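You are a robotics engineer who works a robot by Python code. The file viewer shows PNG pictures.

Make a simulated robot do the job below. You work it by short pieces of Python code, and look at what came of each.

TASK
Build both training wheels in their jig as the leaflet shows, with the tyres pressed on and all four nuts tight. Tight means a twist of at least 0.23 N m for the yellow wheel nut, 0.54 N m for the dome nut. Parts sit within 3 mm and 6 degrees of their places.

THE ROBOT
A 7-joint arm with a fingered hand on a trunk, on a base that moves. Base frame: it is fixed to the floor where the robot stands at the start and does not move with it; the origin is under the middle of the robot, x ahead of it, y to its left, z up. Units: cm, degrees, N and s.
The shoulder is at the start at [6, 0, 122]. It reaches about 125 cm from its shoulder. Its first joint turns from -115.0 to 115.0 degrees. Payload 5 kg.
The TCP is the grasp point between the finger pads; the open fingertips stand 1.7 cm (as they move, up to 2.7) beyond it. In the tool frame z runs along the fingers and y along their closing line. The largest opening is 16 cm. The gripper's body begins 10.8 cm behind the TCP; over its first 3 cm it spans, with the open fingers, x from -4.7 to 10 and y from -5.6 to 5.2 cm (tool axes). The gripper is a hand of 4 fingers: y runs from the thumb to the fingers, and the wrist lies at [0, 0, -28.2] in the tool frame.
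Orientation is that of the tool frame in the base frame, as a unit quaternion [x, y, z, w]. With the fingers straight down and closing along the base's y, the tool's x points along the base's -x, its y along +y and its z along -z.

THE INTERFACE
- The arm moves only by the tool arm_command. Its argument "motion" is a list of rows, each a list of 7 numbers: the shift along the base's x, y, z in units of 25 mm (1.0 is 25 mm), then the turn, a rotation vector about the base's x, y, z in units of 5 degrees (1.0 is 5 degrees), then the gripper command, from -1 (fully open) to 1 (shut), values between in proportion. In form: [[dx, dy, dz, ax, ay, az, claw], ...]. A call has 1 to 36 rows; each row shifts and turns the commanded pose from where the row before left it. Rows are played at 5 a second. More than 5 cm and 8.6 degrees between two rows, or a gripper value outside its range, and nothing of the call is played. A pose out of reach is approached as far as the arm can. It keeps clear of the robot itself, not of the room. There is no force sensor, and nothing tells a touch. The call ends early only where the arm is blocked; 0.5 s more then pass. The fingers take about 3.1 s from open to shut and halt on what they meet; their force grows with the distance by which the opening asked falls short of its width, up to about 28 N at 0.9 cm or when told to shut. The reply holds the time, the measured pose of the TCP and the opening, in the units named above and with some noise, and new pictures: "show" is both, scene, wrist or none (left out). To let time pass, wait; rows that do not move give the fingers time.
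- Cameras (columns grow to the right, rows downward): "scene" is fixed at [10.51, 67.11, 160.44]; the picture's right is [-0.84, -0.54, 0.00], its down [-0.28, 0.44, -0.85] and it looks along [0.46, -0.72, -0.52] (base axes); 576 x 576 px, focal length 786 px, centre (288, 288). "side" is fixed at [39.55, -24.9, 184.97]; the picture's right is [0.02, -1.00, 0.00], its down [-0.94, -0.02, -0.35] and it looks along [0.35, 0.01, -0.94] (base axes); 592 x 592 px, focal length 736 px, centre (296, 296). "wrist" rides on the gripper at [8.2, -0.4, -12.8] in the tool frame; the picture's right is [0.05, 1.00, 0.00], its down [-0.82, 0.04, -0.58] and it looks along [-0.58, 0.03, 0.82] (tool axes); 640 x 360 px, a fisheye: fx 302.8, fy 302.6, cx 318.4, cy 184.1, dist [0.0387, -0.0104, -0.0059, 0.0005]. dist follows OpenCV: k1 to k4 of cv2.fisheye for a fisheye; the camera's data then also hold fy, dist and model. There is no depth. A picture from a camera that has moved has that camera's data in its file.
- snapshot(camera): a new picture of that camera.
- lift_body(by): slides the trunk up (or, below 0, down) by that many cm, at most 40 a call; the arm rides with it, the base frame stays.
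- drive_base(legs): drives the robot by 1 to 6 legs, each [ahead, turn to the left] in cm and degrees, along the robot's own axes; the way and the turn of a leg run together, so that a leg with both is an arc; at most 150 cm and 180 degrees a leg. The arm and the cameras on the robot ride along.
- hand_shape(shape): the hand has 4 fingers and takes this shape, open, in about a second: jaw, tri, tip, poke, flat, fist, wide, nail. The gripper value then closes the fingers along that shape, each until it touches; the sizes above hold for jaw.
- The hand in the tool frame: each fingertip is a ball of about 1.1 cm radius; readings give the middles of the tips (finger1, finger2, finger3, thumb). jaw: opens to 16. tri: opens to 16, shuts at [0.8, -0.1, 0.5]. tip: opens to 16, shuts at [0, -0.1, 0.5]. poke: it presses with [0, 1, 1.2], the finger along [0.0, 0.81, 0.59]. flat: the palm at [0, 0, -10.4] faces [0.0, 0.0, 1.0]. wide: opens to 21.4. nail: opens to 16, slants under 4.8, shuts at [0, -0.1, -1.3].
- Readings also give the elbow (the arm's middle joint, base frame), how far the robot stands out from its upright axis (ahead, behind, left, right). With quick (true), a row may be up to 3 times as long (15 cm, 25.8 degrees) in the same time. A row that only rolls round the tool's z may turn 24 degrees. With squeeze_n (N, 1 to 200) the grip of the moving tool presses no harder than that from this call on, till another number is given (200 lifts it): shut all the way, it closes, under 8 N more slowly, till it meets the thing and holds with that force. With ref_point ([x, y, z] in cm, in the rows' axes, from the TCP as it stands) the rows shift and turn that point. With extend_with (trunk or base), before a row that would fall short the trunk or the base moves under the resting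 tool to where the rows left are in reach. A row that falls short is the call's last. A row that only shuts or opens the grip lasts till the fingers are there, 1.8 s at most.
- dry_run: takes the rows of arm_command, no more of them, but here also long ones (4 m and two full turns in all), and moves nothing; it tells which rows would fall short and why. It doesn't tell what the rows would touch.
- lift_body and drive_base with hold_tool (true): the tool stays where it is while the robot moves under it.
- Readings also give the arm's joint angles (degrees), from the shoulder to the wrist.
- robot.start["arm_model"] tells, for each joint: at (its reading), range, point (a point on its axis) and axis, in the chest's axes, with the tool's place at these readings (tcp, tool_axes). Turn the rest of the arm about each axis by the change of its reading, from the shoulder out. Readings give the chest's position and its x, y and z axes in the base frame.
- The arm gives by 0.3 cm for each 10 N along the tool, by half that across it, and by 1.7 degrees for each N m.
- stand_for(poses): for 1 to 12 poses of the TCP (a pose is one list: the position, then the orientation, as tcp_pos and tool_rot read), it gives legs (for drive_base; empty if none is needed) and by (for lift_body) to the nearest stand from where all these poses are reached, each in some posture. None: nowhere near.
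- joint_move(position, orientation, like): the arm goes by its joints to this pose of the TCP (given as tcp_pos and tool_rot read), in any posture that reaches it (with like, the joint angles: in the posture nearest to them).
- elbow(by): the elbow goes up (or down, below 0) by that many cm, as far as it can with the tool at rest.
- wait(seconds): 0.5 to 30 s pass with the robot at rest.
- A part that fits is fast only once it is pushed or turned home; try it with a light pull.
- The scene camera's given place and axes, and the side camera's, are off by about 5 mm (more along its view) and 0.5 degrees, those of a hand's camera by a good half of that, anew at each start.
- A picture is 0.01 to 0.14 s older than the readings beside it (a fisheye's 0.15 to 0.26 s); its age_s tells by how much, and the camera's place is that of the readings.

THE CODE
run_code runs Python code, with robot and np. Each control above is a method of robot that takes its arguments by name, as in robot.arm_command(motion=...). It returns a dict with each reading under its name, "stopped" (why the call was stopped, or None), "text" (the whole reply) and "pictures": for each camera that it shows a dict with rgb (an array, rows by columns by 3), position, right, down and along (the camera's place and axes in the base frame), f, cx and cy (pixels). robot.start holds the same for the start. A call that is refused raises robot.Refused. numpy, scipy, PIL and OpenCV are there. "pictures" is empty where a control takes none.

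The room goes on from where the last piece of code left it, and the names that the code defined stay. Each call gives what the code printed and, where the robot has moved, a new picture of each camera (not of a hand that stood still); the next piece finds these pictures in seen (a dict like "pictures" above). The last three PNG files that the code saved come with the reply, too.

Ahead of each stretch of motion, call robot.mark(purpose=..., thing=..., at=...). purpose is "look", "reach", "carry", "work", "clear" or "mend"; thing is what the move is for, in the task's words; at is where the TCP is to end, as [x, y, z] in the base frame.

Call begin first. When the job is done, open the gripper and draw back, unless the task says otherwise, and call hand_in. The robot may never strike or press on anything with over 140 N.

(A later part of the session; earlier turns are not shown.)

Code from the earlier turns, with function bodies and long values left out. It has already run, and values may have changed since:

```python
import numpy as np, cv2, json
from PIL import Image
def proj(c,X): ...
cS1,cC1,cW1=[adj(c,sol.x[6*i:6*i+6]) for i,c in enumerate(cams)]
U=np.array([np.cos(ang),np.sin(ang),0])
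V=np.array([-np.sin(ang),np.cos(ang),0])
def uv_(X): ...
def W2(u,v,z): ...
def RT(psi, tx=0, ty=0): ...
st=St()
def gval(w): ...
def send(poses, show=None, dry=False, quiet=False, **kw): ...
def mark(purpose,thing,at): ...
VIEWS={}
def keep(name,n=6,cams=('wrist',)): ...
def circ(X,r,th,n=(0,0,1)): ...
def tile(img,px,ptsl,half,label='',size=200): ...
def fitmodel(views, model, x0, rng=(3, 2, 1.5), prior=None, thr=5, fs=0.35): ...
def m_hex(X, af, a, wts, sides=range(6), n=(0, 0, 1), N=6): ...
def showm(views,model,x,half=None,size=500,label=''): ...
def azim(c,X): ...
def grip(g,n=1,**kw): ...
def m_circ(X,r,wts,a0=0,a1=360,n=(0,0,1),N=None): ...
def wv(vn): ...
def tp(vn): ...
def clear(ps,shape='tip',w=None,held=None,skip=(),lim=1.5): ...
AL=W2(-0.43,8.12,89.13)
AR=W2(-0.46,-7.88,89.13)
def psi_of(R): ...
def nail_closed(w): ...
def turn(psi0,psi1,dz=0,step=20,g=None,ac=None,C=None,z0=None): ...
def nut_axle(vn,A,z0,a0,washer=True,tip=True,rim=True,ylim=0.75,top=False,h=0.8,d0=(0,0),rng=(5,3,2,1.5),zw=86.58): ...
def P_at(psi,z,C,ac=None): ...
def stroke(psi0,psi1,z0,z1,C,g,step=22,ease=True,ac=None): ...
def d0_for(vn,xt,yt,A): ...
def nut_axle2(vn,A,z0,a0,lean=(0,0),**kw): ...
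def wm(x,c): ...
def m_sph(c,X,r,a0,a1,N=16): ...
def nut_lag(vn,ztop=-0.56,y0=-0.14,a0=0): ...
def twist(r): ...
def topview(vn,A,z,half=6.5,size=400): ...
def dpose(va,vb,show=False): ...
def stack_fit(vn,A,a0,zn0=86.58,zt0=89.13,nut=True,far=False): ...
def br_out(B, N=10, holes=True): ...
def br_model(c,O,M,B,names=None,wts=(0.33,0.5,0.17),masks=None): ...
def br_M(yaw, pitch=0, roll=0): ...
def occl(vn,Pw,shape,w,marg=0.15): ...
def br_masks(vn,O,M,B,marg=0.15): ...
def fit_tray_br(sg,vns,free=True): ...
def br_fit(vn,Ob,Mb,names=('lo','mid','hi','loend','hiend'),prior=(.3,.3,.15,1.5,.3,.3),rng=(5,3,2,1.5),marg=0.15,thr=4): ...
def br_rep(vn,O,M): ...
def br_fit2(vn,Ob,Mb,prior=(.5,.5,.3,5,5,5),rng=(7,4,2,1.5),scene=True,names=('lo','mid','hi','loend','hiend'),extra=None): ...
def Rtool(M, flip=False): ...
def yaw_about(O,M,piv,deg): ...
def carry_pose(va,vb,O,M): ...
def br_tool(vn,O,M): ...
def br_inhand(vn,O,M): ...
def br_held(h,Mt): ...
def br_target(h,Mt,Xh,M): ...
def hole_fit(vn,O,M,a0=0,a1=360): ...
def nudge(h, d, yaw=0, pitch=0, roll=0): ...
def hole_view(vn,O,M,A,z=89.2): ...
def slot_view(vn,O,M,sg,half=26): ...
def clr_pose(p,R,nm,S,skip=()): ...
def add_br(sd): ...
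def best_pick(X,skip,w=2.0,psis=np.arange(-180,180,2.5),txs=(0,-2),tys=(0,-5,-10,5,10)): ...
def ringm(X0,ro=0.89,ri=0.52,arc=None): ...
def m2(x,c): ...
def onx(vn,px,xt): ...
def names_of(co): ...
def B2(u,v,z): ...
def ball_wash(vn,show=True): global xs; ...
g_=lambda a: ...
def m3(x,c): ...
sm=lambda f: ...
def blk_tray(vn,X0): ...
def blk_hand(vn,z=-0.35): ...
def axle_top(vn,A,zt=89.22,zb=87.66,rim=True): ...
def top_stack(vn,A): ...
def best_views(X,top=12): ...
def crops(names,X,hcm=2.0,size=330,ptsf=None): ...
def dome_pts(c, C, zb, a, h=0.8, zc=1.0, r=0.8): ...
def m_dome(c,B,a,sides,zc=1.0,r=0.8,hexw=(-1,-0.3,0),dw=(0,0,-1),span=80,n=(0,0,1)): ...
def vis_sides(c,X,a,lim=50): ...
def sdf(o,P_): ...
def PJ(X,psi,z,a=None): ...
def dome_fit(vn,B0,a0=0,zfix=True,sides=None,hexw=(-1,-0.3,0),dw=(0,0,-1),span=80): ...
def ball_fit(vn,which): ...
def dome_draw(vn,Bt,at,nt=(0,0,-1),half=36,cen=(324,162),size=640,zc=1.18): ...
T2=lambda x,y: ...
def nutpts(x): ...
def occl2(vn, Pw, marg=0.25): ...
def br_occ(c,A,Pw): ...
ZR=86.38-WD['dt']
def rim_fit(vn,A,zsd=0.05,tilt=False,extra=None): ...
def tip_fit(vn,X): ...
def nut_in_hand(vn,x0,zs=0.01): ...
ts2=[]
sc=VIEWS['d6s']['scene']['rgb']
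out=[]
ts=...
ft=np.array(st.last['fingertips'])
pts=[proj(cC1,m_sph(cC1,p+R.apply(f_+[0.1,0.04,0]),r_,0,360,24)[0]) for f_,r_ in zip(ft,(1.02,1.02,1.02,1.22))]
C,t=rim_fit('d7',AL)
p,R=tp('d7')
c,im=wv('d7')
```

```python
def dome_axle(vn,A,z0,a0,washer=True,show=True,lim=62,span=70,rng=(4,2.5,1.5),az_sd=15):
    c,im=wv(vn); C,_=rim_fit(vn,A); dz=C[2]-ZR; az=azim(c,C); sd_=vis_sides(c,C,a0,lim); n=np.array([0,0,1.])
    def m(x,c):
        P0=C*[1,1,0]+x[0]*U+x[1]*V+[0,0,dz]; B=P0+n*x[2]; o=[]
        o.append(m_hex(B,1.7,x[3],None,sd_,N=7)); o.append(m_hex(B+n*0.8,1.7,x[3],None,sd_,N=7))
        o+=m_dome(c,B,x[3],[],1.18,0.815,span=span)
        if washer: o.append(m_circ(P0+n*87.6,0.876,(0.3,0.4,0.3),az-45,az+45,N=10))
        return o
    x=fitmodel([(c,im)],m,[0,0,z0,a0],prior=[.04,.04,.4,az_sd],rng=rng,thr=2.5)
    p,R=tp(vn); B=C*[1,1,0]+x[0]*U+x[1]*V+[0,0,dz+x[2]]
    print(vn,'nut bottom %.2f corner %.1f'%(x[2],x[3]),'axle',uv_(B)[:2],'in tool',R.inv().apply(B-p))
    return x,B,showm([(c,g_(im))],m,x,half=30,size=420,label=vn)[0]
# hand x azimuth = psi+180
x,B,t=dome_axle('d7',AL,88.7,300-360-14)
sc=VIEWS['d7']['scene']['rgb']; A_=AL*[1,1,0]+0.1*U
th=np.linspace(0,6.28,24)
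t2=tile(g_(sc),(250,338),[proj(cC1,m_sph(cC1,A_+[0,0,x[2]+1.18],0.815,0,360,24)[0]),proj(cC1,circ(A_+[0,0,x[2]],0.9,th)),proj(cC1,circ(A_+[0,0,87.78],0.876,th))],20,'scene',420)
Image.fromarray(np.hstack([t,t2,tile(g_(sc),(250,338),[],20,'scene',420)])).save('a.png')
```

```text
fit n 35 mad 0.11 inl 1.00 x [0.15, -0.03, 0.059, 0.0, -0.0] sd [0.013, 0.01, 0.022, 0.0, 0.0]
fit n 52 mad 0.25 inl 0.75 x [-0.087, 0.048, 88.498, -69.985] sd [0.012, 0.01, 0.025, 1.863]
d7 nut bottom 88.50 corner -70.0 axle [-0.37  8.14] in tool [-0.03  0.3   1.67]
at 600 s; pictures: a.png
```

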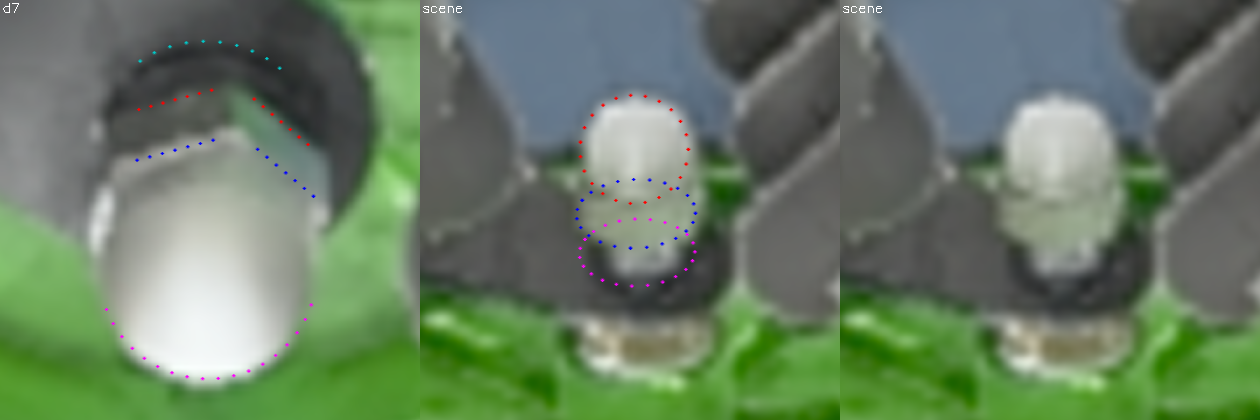

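```python
import io,contextlib
def quiet(f,*a,**k):
    with contextlib.redirect_stdout(io.StringIO()): return f(*a,**k)
DATA={'L':[],'R':[]}
names=list(VIEWS.keys())
for vn in names[names.index('z1'):]:
    d=VIEWS[vn]
    if 'wrist' not in d: continue
    q=uv_(d['cmd']); s_='L' if q[1]>0 else 'R'; A=AL if s_=='L' else AR
    if np.hypot(*(q[:2]-uv_(A)[:2]))>0.8 or d['R'].apply([0,0,1])[2]>-0.9995 or q[2]>92: continue
    try:
        C,_=quiet(rim_fit,vn,A)
    except Exception as e: continue
    p,R=tp(vn); a=R.inv().apply(C+[0,0,p[2]-C[2]]-p)
    est=uv_(d['cmd']+d['R'].apply([a[0],a[1],0]))
    DATA[s_].append((vn,psi_of(d['R']),a,est,d['r']['width'],d['r']['joint angles'][6]))
    print(s_,vn,'psi %.0f'%psi_of(d['R']),'q7',d['r']['joint angles'][6],'w',d['r']['width'],'a',a[:2],'axle by cmd',est[:2],'by reading',uv_(C)[:2])
```

```text
02]
L z5 psi -130 q7 5.4 w 0.31 a [-0.03  0.09] axle by cmd [-0.25  8.11] by reading [-0.29  8.15]
L z6 psi -130 q7 4.8 w 3.05 a [ 0.15 -0.05] axle by cmd [-0.25  8.34] by reading [-0.33  8.29]
L z7 psi -162 q7 25.5 w 1.22 a [0.17 0.04] axle by cmd [-0.11  8.13] by reading [-0.18  7.99]
L z8 psi -182 q7 39.4 w 1.18 a [ 0.14 -0.03] axle by cmd [-0.16  8.09] by reading [-0.2   8.03]
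L z9 psi -227 q7 72.2 w 1.09 a [-0.06 -0.12] axle by cmd [-0.32  8.11] by reading [-0.39  8.18]
R a8 psi -178 q7 24.4 w 15.93 a [ 0.09 -0.13] axle by cmd [-0.24 -7.79] by reading [-0.36 -7.75]
R a9 psi 22 q7 159.4 w 1.26 a [0.01 0.06] axle by cmd [-0.64 -7.84] by reading [-0.61 -7.87]
R a10 psi 50 q7 133.1 w 1.2 a [-0.16  0.09] axle by cmd [-0.56 -7.78] by reading [-0.58 -7.79]
R a11 psi -126 q7 -13.3 w 1.13 a [-0.1   0.06] axle by cmd [-0.35 -7.92] by reading [-0.49 -7.96]
R a12 psi -126 q7 -13.1 w 3.3 a [-0.1   0.03] axle by cmd [-0.25 -7.73] by reading [-0.26 -7.76]
R a13 psi -165 q7 13.2 w 2.4 a [ 0.16 -0.21] axle by cmd [-0.21 -7.78] by reading [-0.4  -7.99]
R a14 psi -262 q7 89.4 w 0.79 a [ 0.21 -0.12] axle by cmd [-0.44 -8.12] by reading [-0.34 -8.08]
R a15 psi -222 q7 55.8 w 0.74 a [ 0.16 -0.12] axle by cmd [-0.3  -8.05] by reading [-0.26 -8.09]
R a16 psi -222 q7 55.7 w 0.51 a [ 0.15 -0.08] axle by cmd [-0.32 -8.07] by reading [-0.43 -7.99]
R a17_0 psi -234 q7 65.9 w 0.43 a [ 0.15 -0.11] axle by cmd [-0.35 -8.07] by reading [-0.22 -8.03]
R a17_1 psi -246 q7 75.1 w 0.41 a [ 0.17 -0.1 ] axle by cmd [-0.4  -8.09] by reading [-0.37 -8.03]
R a17_2 psi -258 q7 85.3 w 0.39 a [ 0.18 -0.12] axle by cmd [-0.42 -8.1 ] by reading [-0.3  -7.97]
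R a17_3 psi -270 q7 96.0 w 0.37 a [ 0.18 -0.14] axle by cmd [-0.45 -8.09] by reading [-0.54 -8.08]
R a17_4 psi 78 q7 106.6 w 0.34 a [ 0.19 -0.15] axle by cmd [-0.48 -8.09] by reading [-0.47 -8.03]
R a17_5 psi 66 q7 117.9 w 0.39 a [ 0.03 -0.14] axle by cmd [-0.48 -7.92] by reading [-0.65 -7.94]
R a18 psi 66 q7 117.4 w 2.45 a [ 0.09 -0.14] axle by cmd [-0.5  -7.97] by reading [-0.56 -7.98]
R a19 psi -167 q7 13.6 w 1.12 a [ 0.11 -0.16] axle by cmd [-0.24 -7.85] by reading [-0.32 -7.83]
R a20_0 psi -179 q7 22.8 w 1.12 a [ 0.16 -0.16] axle by cmd [-0.2  -7.88] by reading [-0.35 -7.91]
R a20_1 psi -191 q7 31.2 w 1.11 a [ 0.16 -0.17] axle by cmd [-0.21 -7.91] by reading [-0.2  -7.88]
R a20_2 psi -203 q7 40.5 w 1.11 a [ 0.16 -0.16] axle by cmd [-0.22 -7.96] by reading [-0.31 -7.89]
R a20_3 psi -218 q7 52.3 w 1.1 a [ 0.17 -0.16] axle by cmd [-0.25 -8.01] by reading [-0.31 -7.91]
R a20_4 psi -233 q7 64.0 w 1.1 a [ 0.17 -0.17] axle by cmd [-0.28 -8.04] by reading [-0.31 -7.98]
R a20_5 psi -248 q7 76.7 w 1.1 a [ 0.17 -0.16] axle by cmd [-0.34 -8.07] by reading [-0.38 -7.93]
R a20_6 psi -263 q7 89.8 w 1.1 a [ 0.18 -0.15] axle by cmd [-0.42 -8.09] by reading [-0.39 -7.97]
R a20_7 psi 82 q7 102.8 w 1.09 a [ 0.18 -0.15] axle by cmd [-0.48 -8.08] by reading [-0.25 -8.03]
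R a20_8 psi 67 q7 116.9 w 0.76 a [ 0.18 -0.15] axle by cmd [-0.53 -8.06] by reading [-0.36 -8.07]
R a20_9 psi 52 q7 130.2 w 0.59 a [ 0.15 -0.17] axle by cmd [-0.55 -8.01] by reading [-0.55 -7.99]
R a21 psi 52 q7 130.1 w 2.49 a [ 0.09 -0.14] axle by cmd [-0.53 -7.95] by reading [-0.57 -7.94]
R a22 psi -126 q7 -14.2 w 0.74 a [ 0.17 -0.29] axle by cmd [-0.37 -7.62] by reading [-0.34 -7.77]
R a23_0 psi -146 q7 -1.5 w 0.64 a [ 0.17 -0.24] axle by cmd [-0.26 -7.69] by reading [-0.33 -7.89]
R a23_1 psi -166 q7 12.4 w 0.63 a [ 0.15 -0.24] axle by cmd [-0.23 -7.75] by reading [-0.36 -7.93]
R a23_2 psi -186 q7 25.7 w 0.63 a [ 0.13 -0.24] axle by cmd [-0.22 -7.82] by reading [-0.29 -7.9 ]
R a23_3 psi -206 q7 41.1 w 0.62 a [ 0.13 -0.23] axle by cmd [-0.22 -7.89] by reading [-0.39 -7.98]
R a23_4 psi -226 q7 57.4 w 0.62 a [ 0.14 -0.22] axle by cmd [-0.25 -7.97] by reading [-0.31 -7.92]
R a24_0 psi -232 q7 62.8 w 0.45 a [ 0.13 -0.23] axle by cmd [-0.26 -7.97] by reading [-0.42 -7.84]
R a24_1 psi -238 q7 67.3 w 0.45 a [ 0.12 -0.22] axle by cmd [-0.28 -7.98] by reading [-0.27 -7.93]
R a24_2 psi -244 q7 72.8 w 0.44 a [ 0.12 -0.23] axle by cmd [-0.3  -7.99] by reading [-0.33 -8.03]
R a24_3 psi -252 q7 78.6 w 0.44 a [ 0.12 -0.22] axle by cmd [-0.32 -8.01] by reading [-0.36 -7.95]
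R a24_4 psi -260 q7 85.9 w 0.44 a [ 0.13 -0.22] axle by cmd [-0.34 -8.03] by reading [-0.31 -7.81]
R a24_5 psi -268 q7 93.4 w 0.44 a [ 0.14 -0.21] axle by cmd [-0.37 -8.05] by reading [-0.41 -7.92]
R a24_6 psi 84 q7 99.9 w 0.44 a [ 0.13 -0.21] axle by cmd [-0.4  -8.04] by reading [-0.41 -8.05]
R a24_7 psi 76 q7 107.8 w 0.38 a [ 0.11 -0.2 ] axle by cmd [-0.43 -8.02] by reading [-0.35 -7.94]
R a25 psi 76 q7 108.3 w 2.64 a [ 0.11 -0.16] axle by cmd [-0.47 -8.01] by reading [-0.51 -7.97]
L Ln5 psi -238 q7 -164.4 w 2.58 a [ 0.04 -0.26] axle by cmd [-0.31  8.09] by reading [-0.23  8.02]
L Ln6 psi -52 q7 -32.9 w 0.44 a [ 0.04 -0.02] axle by cmd [-0.36  8.29] by reading [-0.24  8.21]
L Ln7 psi 48 q7 -99.5 w 0.98 a [ 0.05 -0.19] axle by cmd [-0.49  8.04] by reading [-0.43  8.06]
L Ln8 psi 30 q7 -85.8 w 0.74 a [ 0.03 -0.18] axle by cmd [-0.5   8.08] by reading [-0.5   8.03]
L Ln9 psi 22 q7 -80.5 w 0.74 a [ 0.02 -0.16] axle by cmd [-0.5   8.11] by reading [-0.4   8.11]
L Ln10_0 psi 10 q7 -71.8 w 0.74 a [ 0.02 -0.16] axle by cmd [-0.5   8.13] by reading [-0.36  8.16]
L Ln10_1 psi -2 q7 -63.7 w 0.74 a [ 0.02 -0.14] axle by cmd [-0.5   8.17] by reading [-0.48  8.19]
L Ln10_2 psi -14 q7 -56.1 w 0.68 a [-0.02 -0.14] axle by cmd [-0.45  8.16] by reading [-0.45  8.04]
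L Ln10_3 psi -26 q7 -48.4 w 0.64 a [ 0.05 -0.06] axle by cmd [-0.47  8.27] by reading [-0.28  8.13]
L Ln10_4 psi -38 q7 -41.0 w 0.59 a [-0.03 -0.07] axle by cmd [-0.37  8.22] by reading [-0.27  7.99]
L Ln11 psi -38 q7 -41.0 w 0.59 a [-0.03 -0.07] axle by cmd [-0.38  8.22] by reading [-0.27  7.98]
L Ln12 psi -38 q7 -41.0 w 2.65 a [ 0.15 -0.05] axle by cmd [-0.51  8.35] by reading [-0.44  8.15]
L Ln13 psi 43 q7 -95.7 w 2.63 a [ 0.16 -0.15] axle by cmd [-0.53  8.04] by reading [-0.41  8.13]
L Ln14 psi 43 q7 -95.6 w 0.95 a [ 0.17 -0.2 ] axle by cmd [-0.51  7.99] by reading [-0.52  8.08]
L Ln15_0 psi 35 q7 -89.8 w 0.91 a [ 0.17 -0.21] axle by cmd [-0.53  8.03] by reading [-0.38  8.19]
L Ln15_1 psi 27 q7 -84.1 w 0.84 a [ 0.16 -0.21] axle by cmd [-0.53  8.06] by reading [-0.43  8.14]
L Ln15_2 psi 19 q7 -78.0 w 0.82 a [ 0.16 -0.21] axle by cmd [-0.54  8.07] by reading [-0.45  8.12]
L Ln16 psi 11 q7 -72.6 w 0.81 a [ 0.18 -0.21] axle by cmd [-0.57  8.09] by reading [-0.63  8.06]
L Ln17 psi 11 q7 -72.1 w 2.5 a [ 0.14 -0.19] axle by cmd [-0.53  8.11] by reading [-0.46  8.24]
L b0 psi 11 q7 -72.1 w 2.5 a [ 0.14 -0.19] axle by cmd [-0.53  8.11] by reading [-0.46  8.24]
R k12 psi -150 q7 18.0 w 0.99 a [ 0.36 -0.23] axle by cmd [-0.22 -7.77] by reading [-0.31 -7.84]
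R k13 psi -150 q7 18.3 w 0.99 a [-0.05 -0.17] axle by cmd [-0.26 -7.77] by reading [-0.37 -7.76]
R k14 psi -150 q7 18.1 w 0.99 a [-0.02 -0.17] axle by cmd [-0.26 -7.71] by reading [-0.33 -7.62]
R k15 psi -150 q7 18.1 w 1.95 a [-0.04 -0.18] axle by cmd [-0.28 -7.72] by reading [-0.22 -7.73]
L k18 psi -206 q7 69.1 w 0.95 a [ 0.23 -0.21] axle by cmd [-0.31  8.07] by reading [-0.3   8.06]
L k19 psi -206 q7 69.0 w 0.95 a [ 0.1  -0.19] axle by cmd [-0.25  8.12] by reading [-0.25  8.01]
L k20 psi -206 q7 68.4 w 0.93 a [ 0.11 -0.06] axle by cmd [-0.25  8.04] by reading [-0.22  8.07]
L swL9 psi -206 q7 68.2 w 1.99 a [ 0.1  -0.04] axle by cmd [-0.27  8.03] by reading [-0.37  7.96]
L d4 psi -240 q7 -166.0 w 0.38 a [0.32 0.13] axle by cmd [-0.34  7.91] by reading [-0.38  7.95]
L d4s psi -240 q7 -166.0 w 0.38 a [0.32 0.13] axle by cmd [-0.34  7.91] by reading [-0.38  7.95]
L d5 psi -240 q7 -165.8 w 0.38 a [0.16 0.34] axle by cmd [-0.33  7.92] by reading [-0.32  7.94]
L d6 psi -240 q7 -164.9 w 0.12 a [0.1  0.37] axle by cmd [-0.38  7.96] by reading [-0.36  7.99]
L d6s psi -240 q7 -164.9 w 0.12 a [0.1  0.37] axle by cmd [-0.38  7.96] by reading [-0.36  7.99]
L d7 psi -240 q7 -164.9 w 3.01 a [0.06 0.24] axle by cmd [-0.3   8.06] by reading [-0.28  8.09]
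at 600 s; pictures: none, as the robot has not moved
```

```python
TL=W2(-0.39,8.12,0); TR=W2(-0.39,-7.90,0); a_t=np.array([0,0.02,0.])
p1,R1=PJ(TL,110,89.62,a_t)
ps=[(st.p+(p1-st.p)*f,RT(120-10*f),gval(2.9)) for f in (0.55,1.0)]
print(clear(ps,'jaw',2.9,skip=('axleL',))[:3])
gq=gval(1.15)
send(ps+[(p1,R1,gval(2.0)),(p1,R1,gq),(p1,R1,gq)],show='wrist'); print(st.last['fingertips'])
keep('d8',4)
ps=stroke(110,-10,89.62,89.57,TL,gq,step=20,ac=a_t)
print(clear(ps,'jaw',1.2,skip=('axleL',))[:3])
send(ps,show='wrist'); print(st.last['fingertips'])
keep('d9',6,('wrist','scene'))
ts=[]
for vn in ('d8','d9'):
    C,t=quiet(rim_fit,vn,AL); p,R=tp(vn); print(vn,'axle in tool',R.inv().apply(C+[0,0,88.5-ZR]-p),uv_(C)); ts+=[t,tile(g_(wv(vn)[1]),(322,168),[],34,vn,420)]
Image.fromarray(np.vstack([np.hstack(ts[:2]),np.hstack(ts[2:])])).save('a.png')
```

```text
[((0.26, 'thumb', 1), 'BLoL'), ((1.01, 'f2', 1), 'nutL'), ((1.15, 'thumb', 1), 'BSL')]
t 602.7 stop None bench [-0.26  8.15 89.64] err [0.11 0.04 0.02] rerr [-0.04 -0.02  0.34] w 1.38 q [41.8, 45.4, 45.9, 129.1, -65.8, 34.2, -155.5] elbow [-22.5   -8.49 154.87]
[[2.98, 1.0, 0.46], [-0.08, 1.95, 0.65], [-2.97, 0.98, 0.42], [0.04, -1.65, 0.14]]
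[((0.21, 'f13', 6), 'BLoL'), ((0.56, 'f2', 5), 'nutL'), ((0.7, 'f13', 6), 'BSL')]
t 604.6 stop None bench [-0.33  8.19 89.51] err [ 0.05  0.1  -0.06] rerr [ 0.16  0.02 -0.04] w 1.17 q [21.4, 36.6, 21.0, 129.0, -37.4, 20.3, -59.2] elbow [-19.06   3.31 159.72]
[[3.02, 1.23, 0.46], [-0.03, 1.76, 0.66], [-3.05, 1.1, 0.47], [-0.02, -1.77, 0.34]]
d8 axle in tool [0.16 0.16 1.02] [-0.35  7.94 86.07]
d9 axle in tool [0.12 0.12 1.02] [-0.42  8.33 85.93]
at 605 s; pictures: scene, wrist, side, a.png
```

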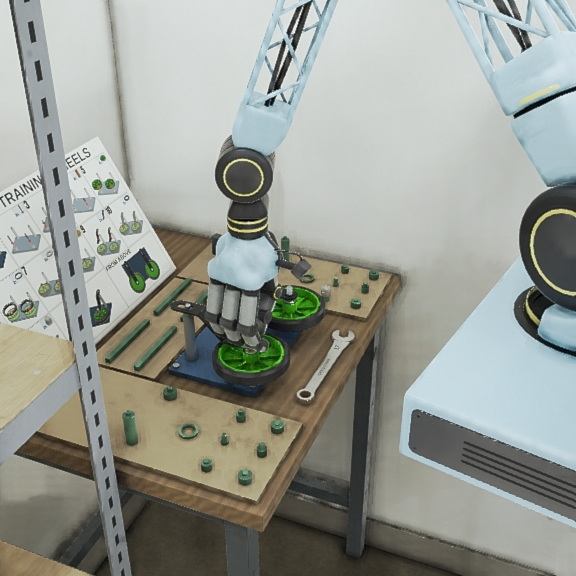

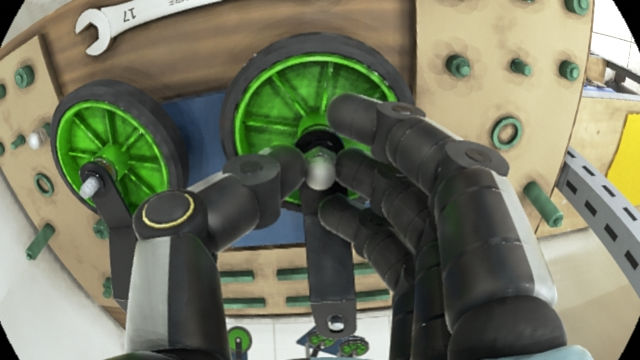

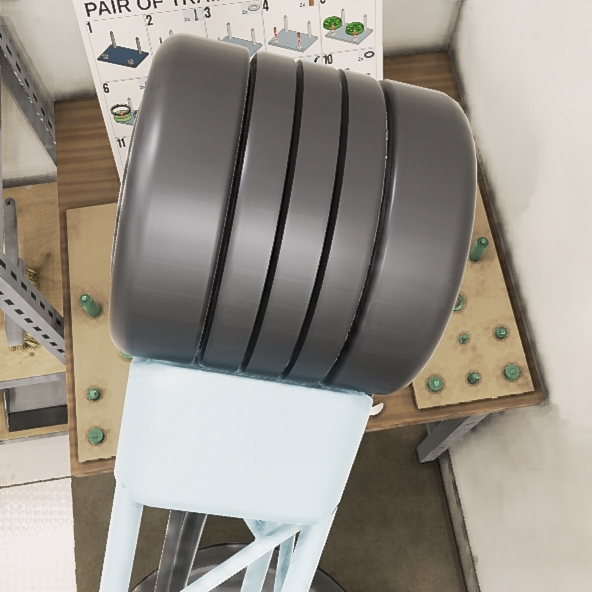

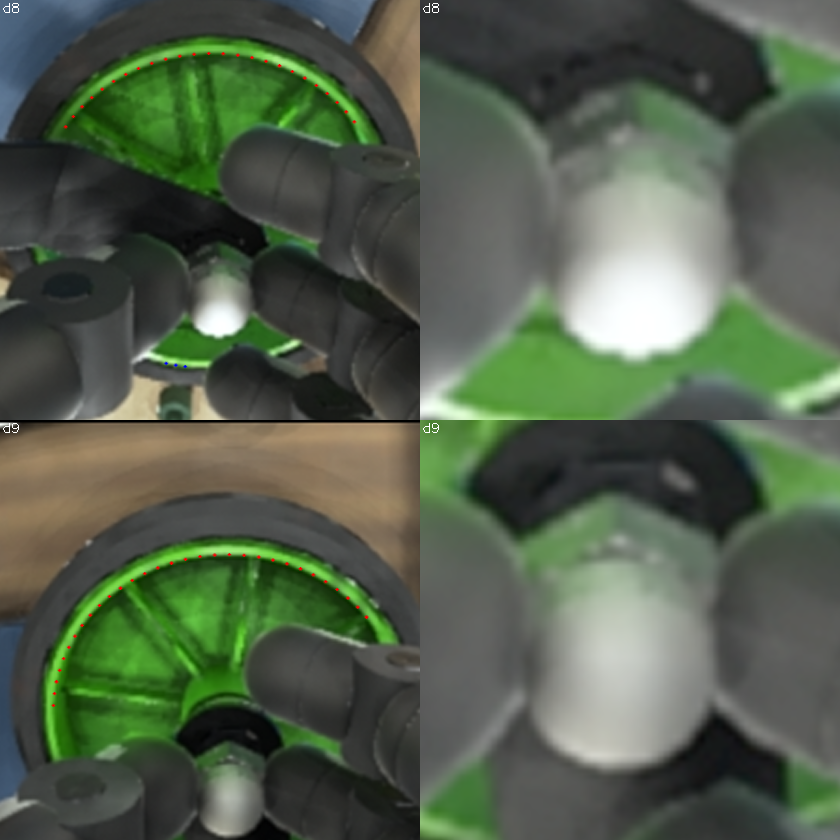

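```python
ps=stroke(-10,-330,89.57,89.45,TL,gq,step=22,ac=a_t)
print(clear(ps,'jaw',1.2,skip=('axleL',))[:3]); print(send(ps,dry=True)[:60])
send(ps,show='wrist'); print(st.last['fingertips'],st.last["joints allow a turn about the tool's z of"],twist(st.last))
keep('d10',6,('wrist','scene'))
vn='d10'; C,t=quiet(rim_fit,vn,AL); p,R=tp(vn); print(vn,'axle in tool',R.inv().apply(C+[0,0,88.3-ZR]-p),uv_(C))
x,B,t2=dome_axle(vn,AL,88.32,-330+180,span=50)
Image.fromarray(np.hstack([t,t2,tile(g_(wv(vn)[1]),(322,168),[],34,vn,420)])).save('a.png')
```

```text
[((0.09, 'thumb', 14), 'BLoL'), ((0.44, 'f2', 14), 'nutL'), ((0.54, 'f13', 7), 'BSL')]
every row is in reach
fingertips at the last pose, as now be
t 608.3 stop None bench [-0.31  8.08 89.5 ] err [ 0.07 -0.01  0.05] rerr [ 0.39 -0.03  0.27] w 1.22 q [-35.8, 45.9, -46.1, 128.9, 66.4, 34.7, 167.0] elbow [-12.26  32.85 154.63]
[[3.1, 1.35, 0.57], [-0.03, 1.76, 0.66], [-3.06, 1.49, 0.57], [-0.05, -1.95, 0.47]] [10.0, -360.0] [ 0.25 -0.03  0.29]
d10 axle in tool [0.13 0.04 1.21] [-0.44  8.07 85.94]
fit n 32 mad 0.13 inl 0.94 x [-0.008, -0.055, -0.005, 0.0, 0.0] sd [0.014, 0.008, 0.062, 0.0, 0.0]
fit n 37 mad 0.12 inl 0.95 x [-0.008, -0.006, 88.448, -141.569] sd [0.016, 0.012, 0.027, 2.217]
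d10 nut bottom 88.45 corner -141.6 axle [-0.45  8.06] in tool [0.14 0.04 1.06]
at 608 s; pictures: scene, wrist, side, a.png
```

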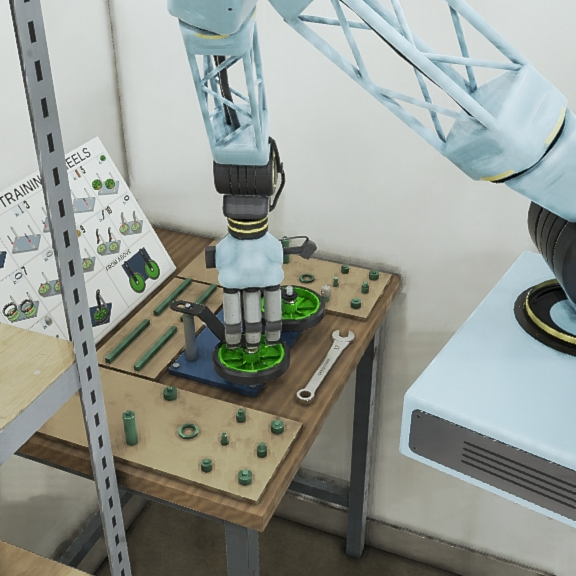

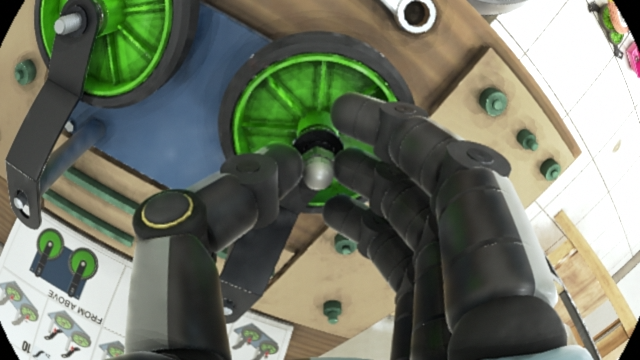

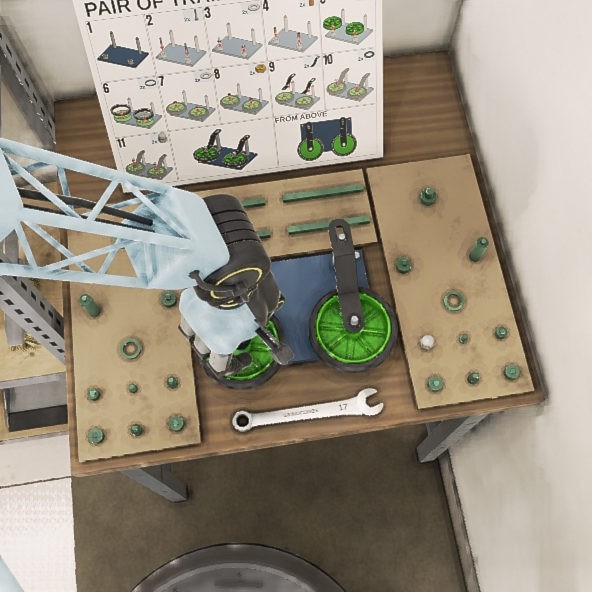

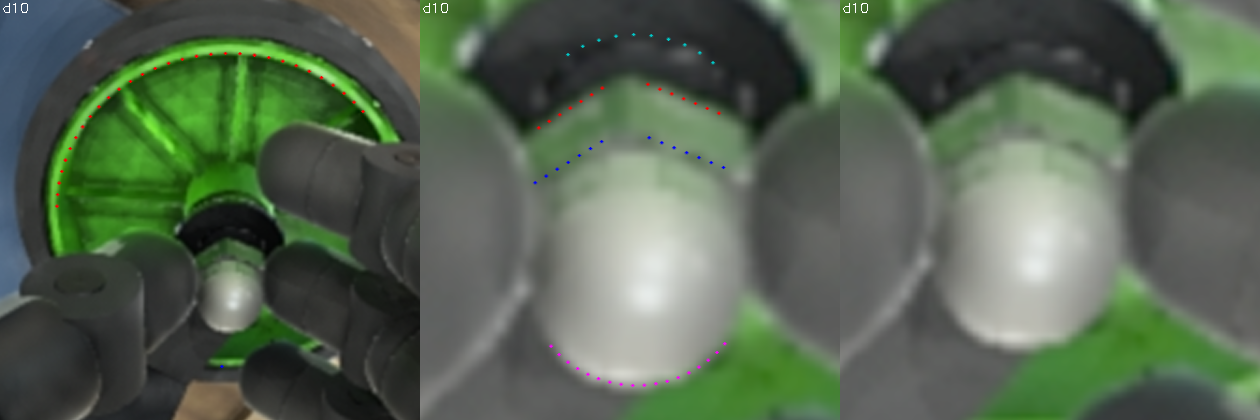

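```python
def back_and_grip(C,psi0,psi1,z1,w=2.7,up=0.35,gq=gq):
    z0=st.p[2]; go_w=gval(w)
    ps=[(st.p,st.R,go_w)]
    s=stroke(psi0,psi1,z0,z1,C,go_w,step=23,ac=a_t); n=len(s)
    for i,(p,R,g) in enumerate(s): p=p.copy(); p[2]+=up*min(1,(i+1)/3,(n-1-i)/3); ps.append((p,R,g))
    p,R,_=ps[-1]; ps+=[(p,R,go_w),(p,R,gq),(p,R,gq)]
    return ps
def look(vn,A,z0,psi):
    keep(vn,6,('wrist','scene')); C,t=quiet(rim_fit,vn,A); x,B,t2=dome_axle(vn,A,z0,psi+180+5,span=50)
    print('lag %.1f'%(x[3]-(psi+180)),'twist',twist(st.last),st.last['fingertips'])
    Image.fromarray(np.hstack([t,t2,tile(g_(wv(vn)[1]),(322,168),[],34,vn,420)])).save('a.png'); return x
ps=back_and_grip(TL,-330,98,89.6)
print(clear(ps[:-2],'jaw',2.7,skip=('axleL',))[:3])
send(ps,quiet=True)
ps=stroke(98,-333,89.6,89.43,TL,gq,step=22,ac=a_t)
send(ps,show='wrist')
x=look('d11',AL,88.28,-333)
```

```text
[((0.21, 'f2', 0), 'BLoL'), ((0.49, 'f13', 9), 'BSL'), ((0.83, 'f2', 0), 'nutL')]
t 620.5 stop None bench [-0.38  8.16 89.38] err [-0.01  0.06 -0.05] rerr [0.19 0.09 0.41] w 1.17 q [-36.6, 46.1, -46.8, 129.0, 66.4, 35.1, 170.2] elbow [-12.55  33.29 154.39]
fit n 30 mad 0.18 inl 0.87 x [-0.233, -0.012, -0.029, -0.0, 0.0] sd [0.013, 0.01, 0.058, 0.0, 0.0]
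fit n 45 mad 0.18 inl 0.78 x [-0.093, 0.076, 88.149, -146.971] sd [0.015, 0.012, 0.027, 1.836]
d11 nut bottom 88.15 corner -147.0 axle [-0.76  8.18] in tool [0.32 0.18 1.26]
lag 6.0 twist [0.18 0.18 0.39] [[2.99, 1.69, 0.62], [0.04, 1.98, 0.7], [-3.0, 1.43, 0.64], [-0.06, -1.66, 0.42]]
at 620 s; pictures: scene, wrist, side, a.png
```

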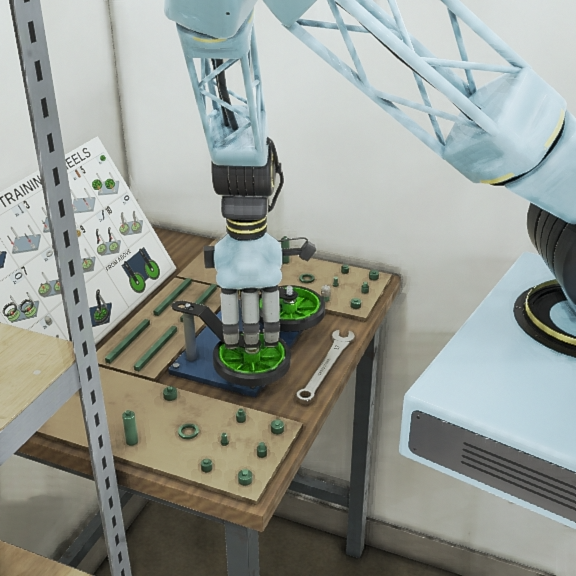

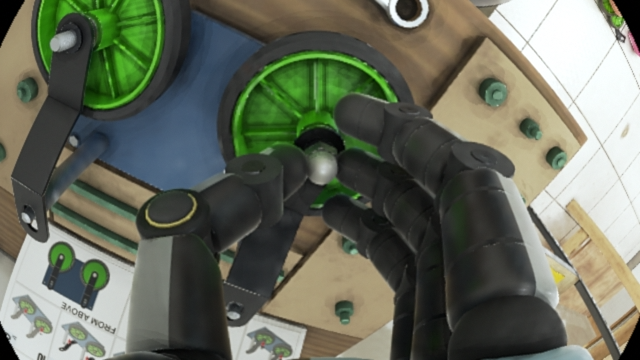

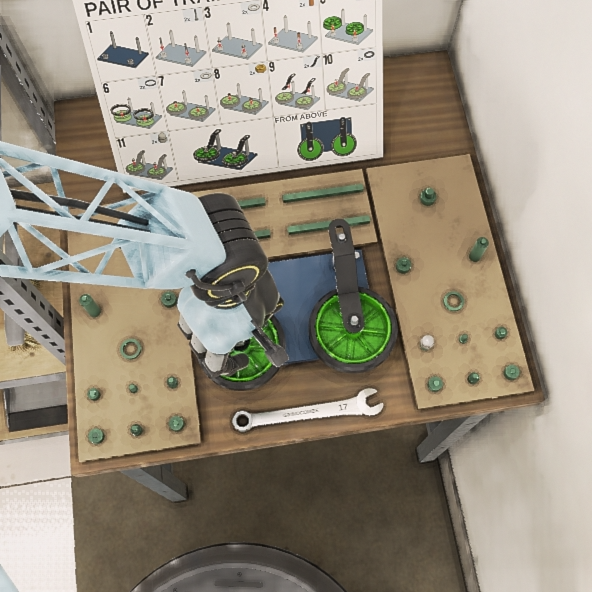

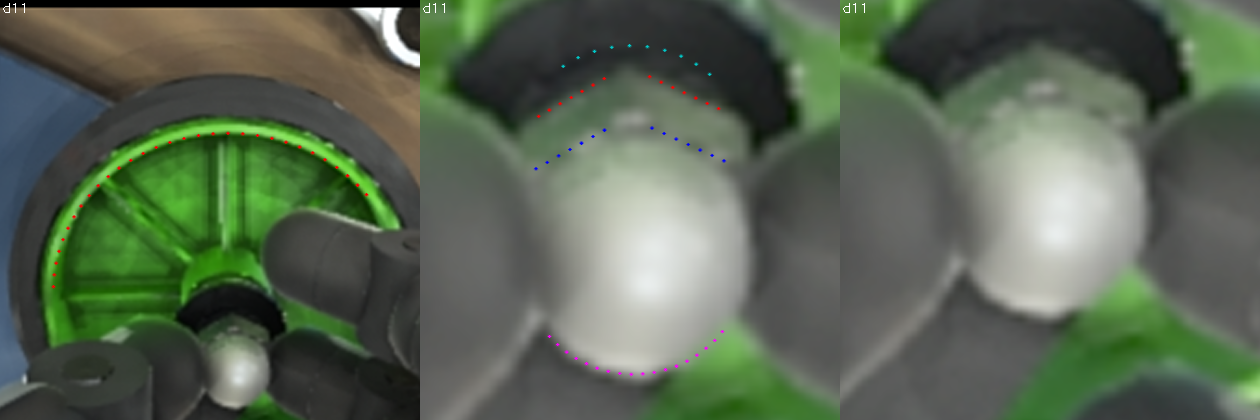

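```python
grip(gval(2.7),2)
x=look('d12',AL,88.2,-333)
ims=[]
for vn in ('d10','d11','d12'):
    c,im=wv(vn); ims.append(np.vstack([tile(g_(im),proj(c,W2(10.65,8.12,92)),[],25,vn,400),tile(g_(VIEWS[vn]['scene']['rgb']),(200,318),[],35,vn,400)]))
Image.fromarray(np.hstack(ims)).save('b.png')
```

```text
t 622.0 stop None bench [-0.4   8.17 89.37] err [-0.03  0.06 -0.06] rerr [0.21 0.08 0.54] w 2.78 q [-36.5, 46.1, -46.7, 129.0, 66.4, 35.1, 170.0] elbow [-12.55  33.29 154.39]
fit n 32 mad 0.13 inl 0.97 x [-0.112, -0.063, -0.079, -0.0, -0.0] sd [0.011, 0.009, 0.047, 0.0, 0.0]
fit n 50 mad 0.19 inl 0.86 x [-0.064, 0.001, 88.294, -150.295] sd [0.013, 0.01, 0.023, 4.15]
d12 nut bottom 88.29 corner -150.3 axle [-0.61  8.06] in tool [ 0.23 -0.01  1.15]
lag 2.7 twist [0.07 0.14 0.5 ] [[3.0, 2.36, 0.56], [0.01, 2.48, 0.66], [-2.99, 2.37, 0.65], [0.03, -2.77, 0.4]]
at 622 s; pictures: scene, wrist, side, a.png, b.png
```

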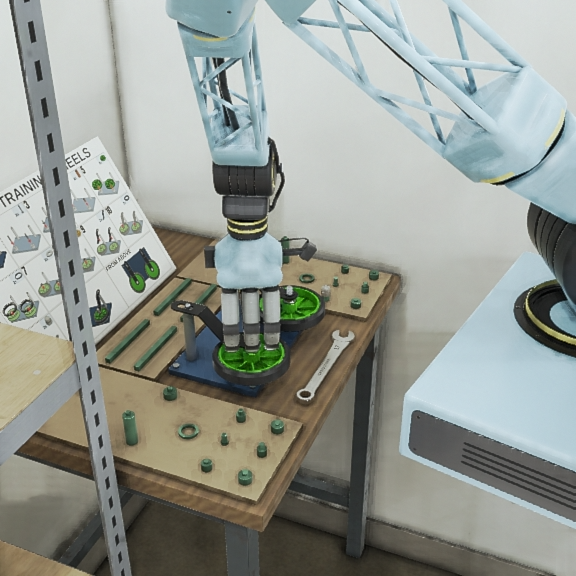

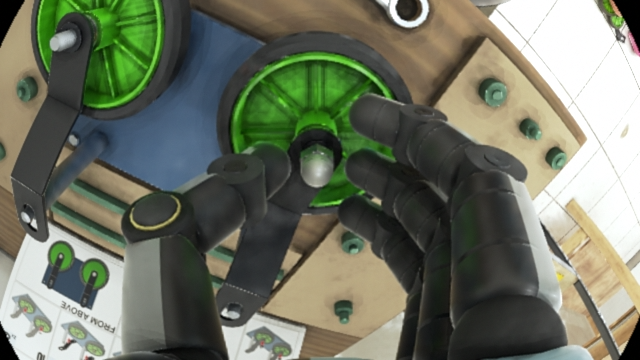

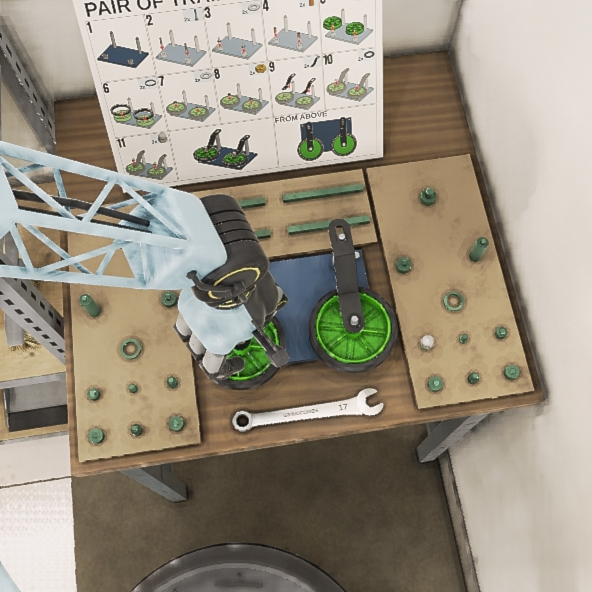

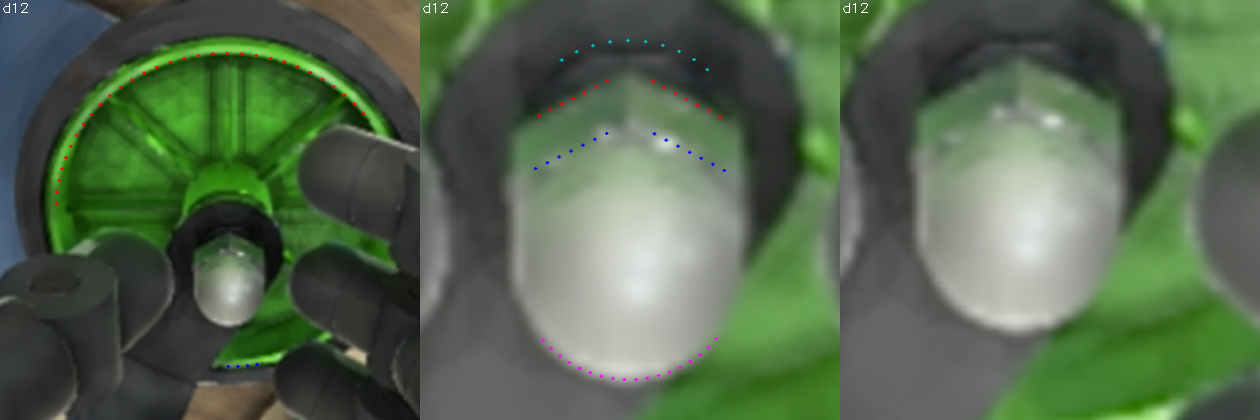

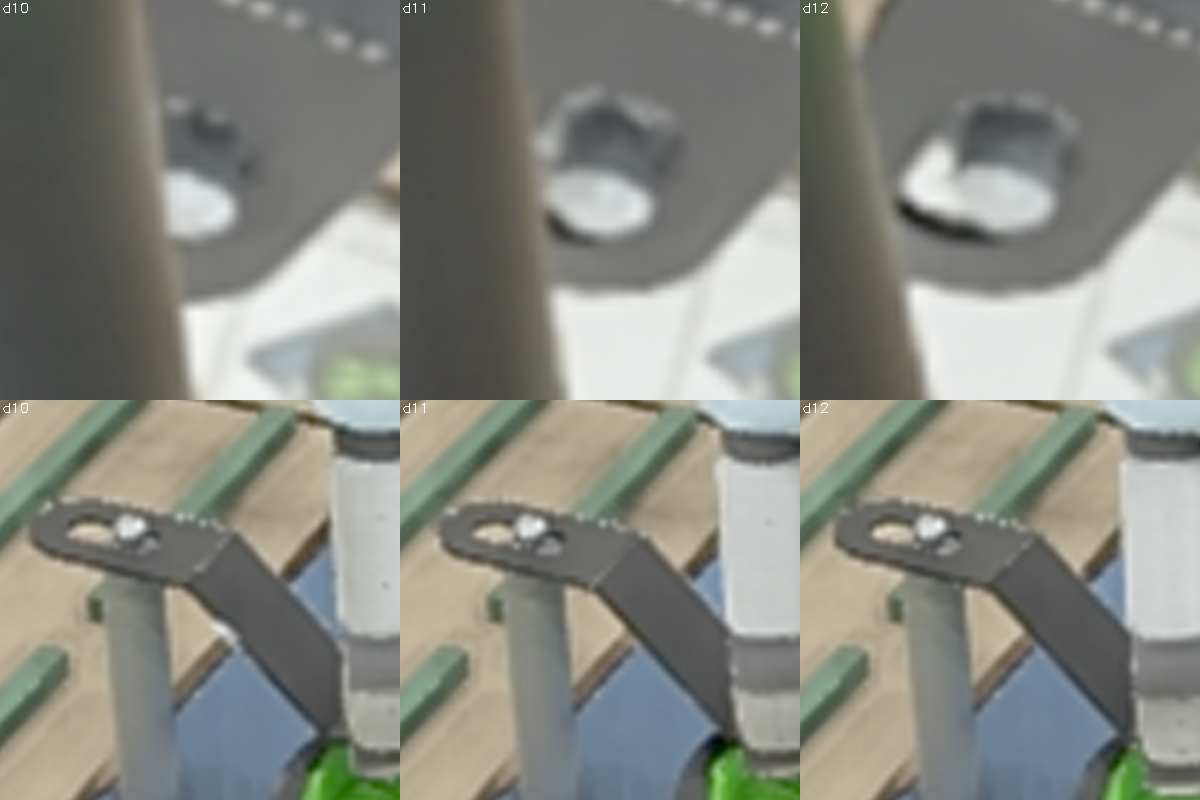

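```python
gq=gval(1.25)
ps=back_and_grip(TL,-333,90,89.48,gq=gq)[1:]
print(clear(ps[:-2],'jaw',2.7,skip=('axleL',))[:3])
send(ps,show='wrist'); keep('d13a',3); print(st.last['fingertips'])
ps=stroke(90,-150,89.48,89.44,TL,gq,step=22,ac=a_t)
send(ps,show='wrist')
x=look('d13',AL,88.2,-150)
```

```text
[((0.12, 'thumb', 19), 'BLoL'), ((0.45, 'f13', 9), 'BSL'), ((0.83, 'f2', 0), 'nutL')]
t 628.0 stop None bench [-0.37  8.18 89.43] err [-0.01  0.06 -0.05] rerr [ 0.03 -0.09  0.19] w 1.34 q [38.7, 43.6, 41.9, 129.1, -62.9, 31.3, -137.5] elbow [-21.47  -6.45 155.97]
[[3.03, 1.2, 0.43], [-0.01, 1.89, 0.7], [-2.98, 1.17, 0.44], [-0.04, -1.65, 0.36]]
t 630.9 stop None bench [-0.5   8.09 89.42] err [-0.1  -0.06 -0.02] rerr [ 0.25 -0.23  0.01] w 1.29 q [-4.3, 34.9, -8.5, 129.3, 18.3, 16.6, 29.3] elbow [-15.98  15.38 160.72]
fit n 29 mad 0.06 inl 0.97 x [0.097, -0.042, -0.046, -0.0, -0.0] sd [0.019, 0.009, 0.033, 0.0, 0.0]
fit n 54 mad 0.30 inl 0.76 x [-0.03, -0.006, 88.179, 41.572] sd [0.014, 0.012, 0.027, 2.114]
d13 nut bottom 88.18 corner 41.6 axle [-0.36  8.07] in tool [0.1  0.09 1.29]
lag 11.6 twist [ 0.37 -0.35 -0.08] [[3.0, 1.63, 0.6], [-0.06, 1.85, 0.65], [-2.99, 1.56, 0.57], [-0.06, -1.83, 0.37]]
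at 631 s; pictures: scene, wrist, side, a.png
```

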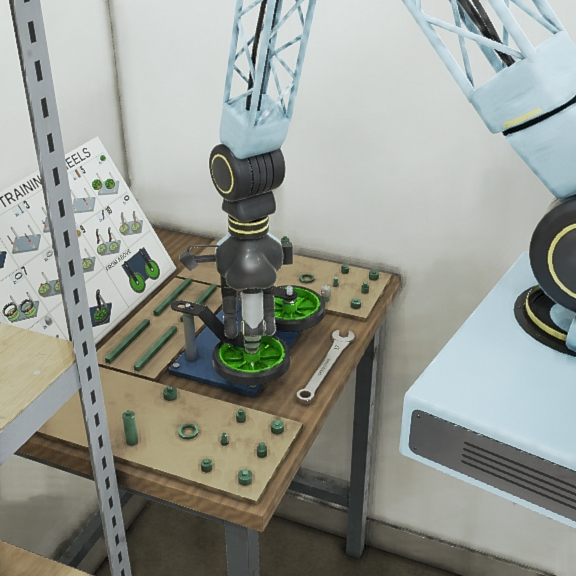

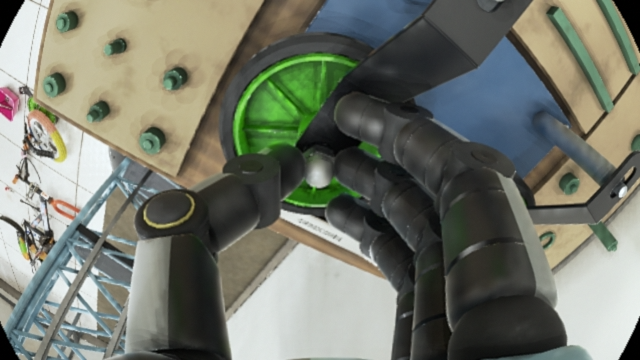

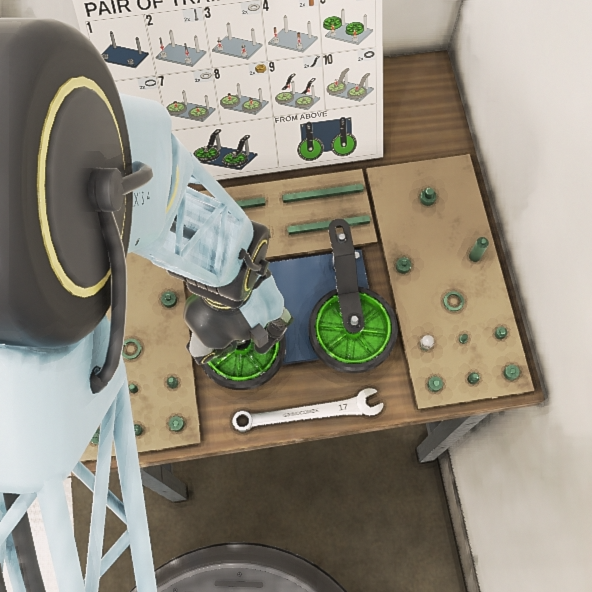

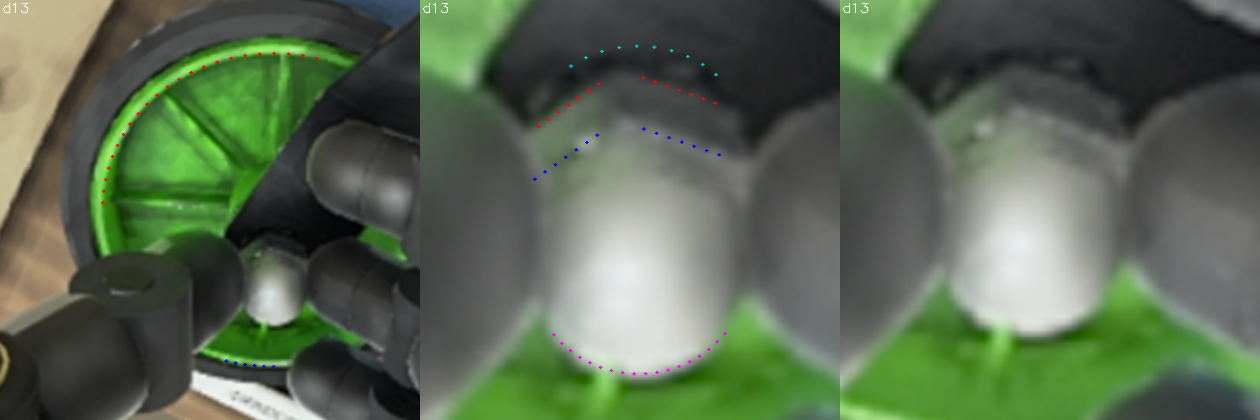

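```python
ps=stroke(-150,-333,89.44,89.42,TL,gq,step=22,ac=a_t)
send(ps,show='wrist')
x=look('d14',AL,88.1,-333)
```

```text
t 633.4 stop None bench [-0.37  8.13 89.48] err [0.01 0.03 0.06] rerr [ 0.11 -0.03  0.12] w 1.12 q [-36.6, 46.3, -46.9, 129.1, 66.9, 35.0, 170.0] elbow [-12.05  33.4  154.73]
fit n 31 mad 0.10 inl 0.97 x [-0.152, -0.088, 0.023, -0.0, -0.0] sd [0.011, 0.008, 0.041, 0.0, 0.0]
fit n 42 mad 0.16 inl 0.86 x [-0.036, 0.02, 88.123, -128.1] sd [0.024, 0.013, 0.04, 2.18]
d14 nut bottom 88.12 corner -128.1 axle [-0.62  8.05] in tool [0.26 0.04 1.34]
lag 24.9 twist [ 0.   -0.    0.02] [[2.98, 1.66, 0.58], [-0.06, 1.85, 0.65], [-3.0, 1.67, 0.56], [-0.06, -1.85, 0.48]]
at 633 s; pictures: scene, wrist, side, a.png
```

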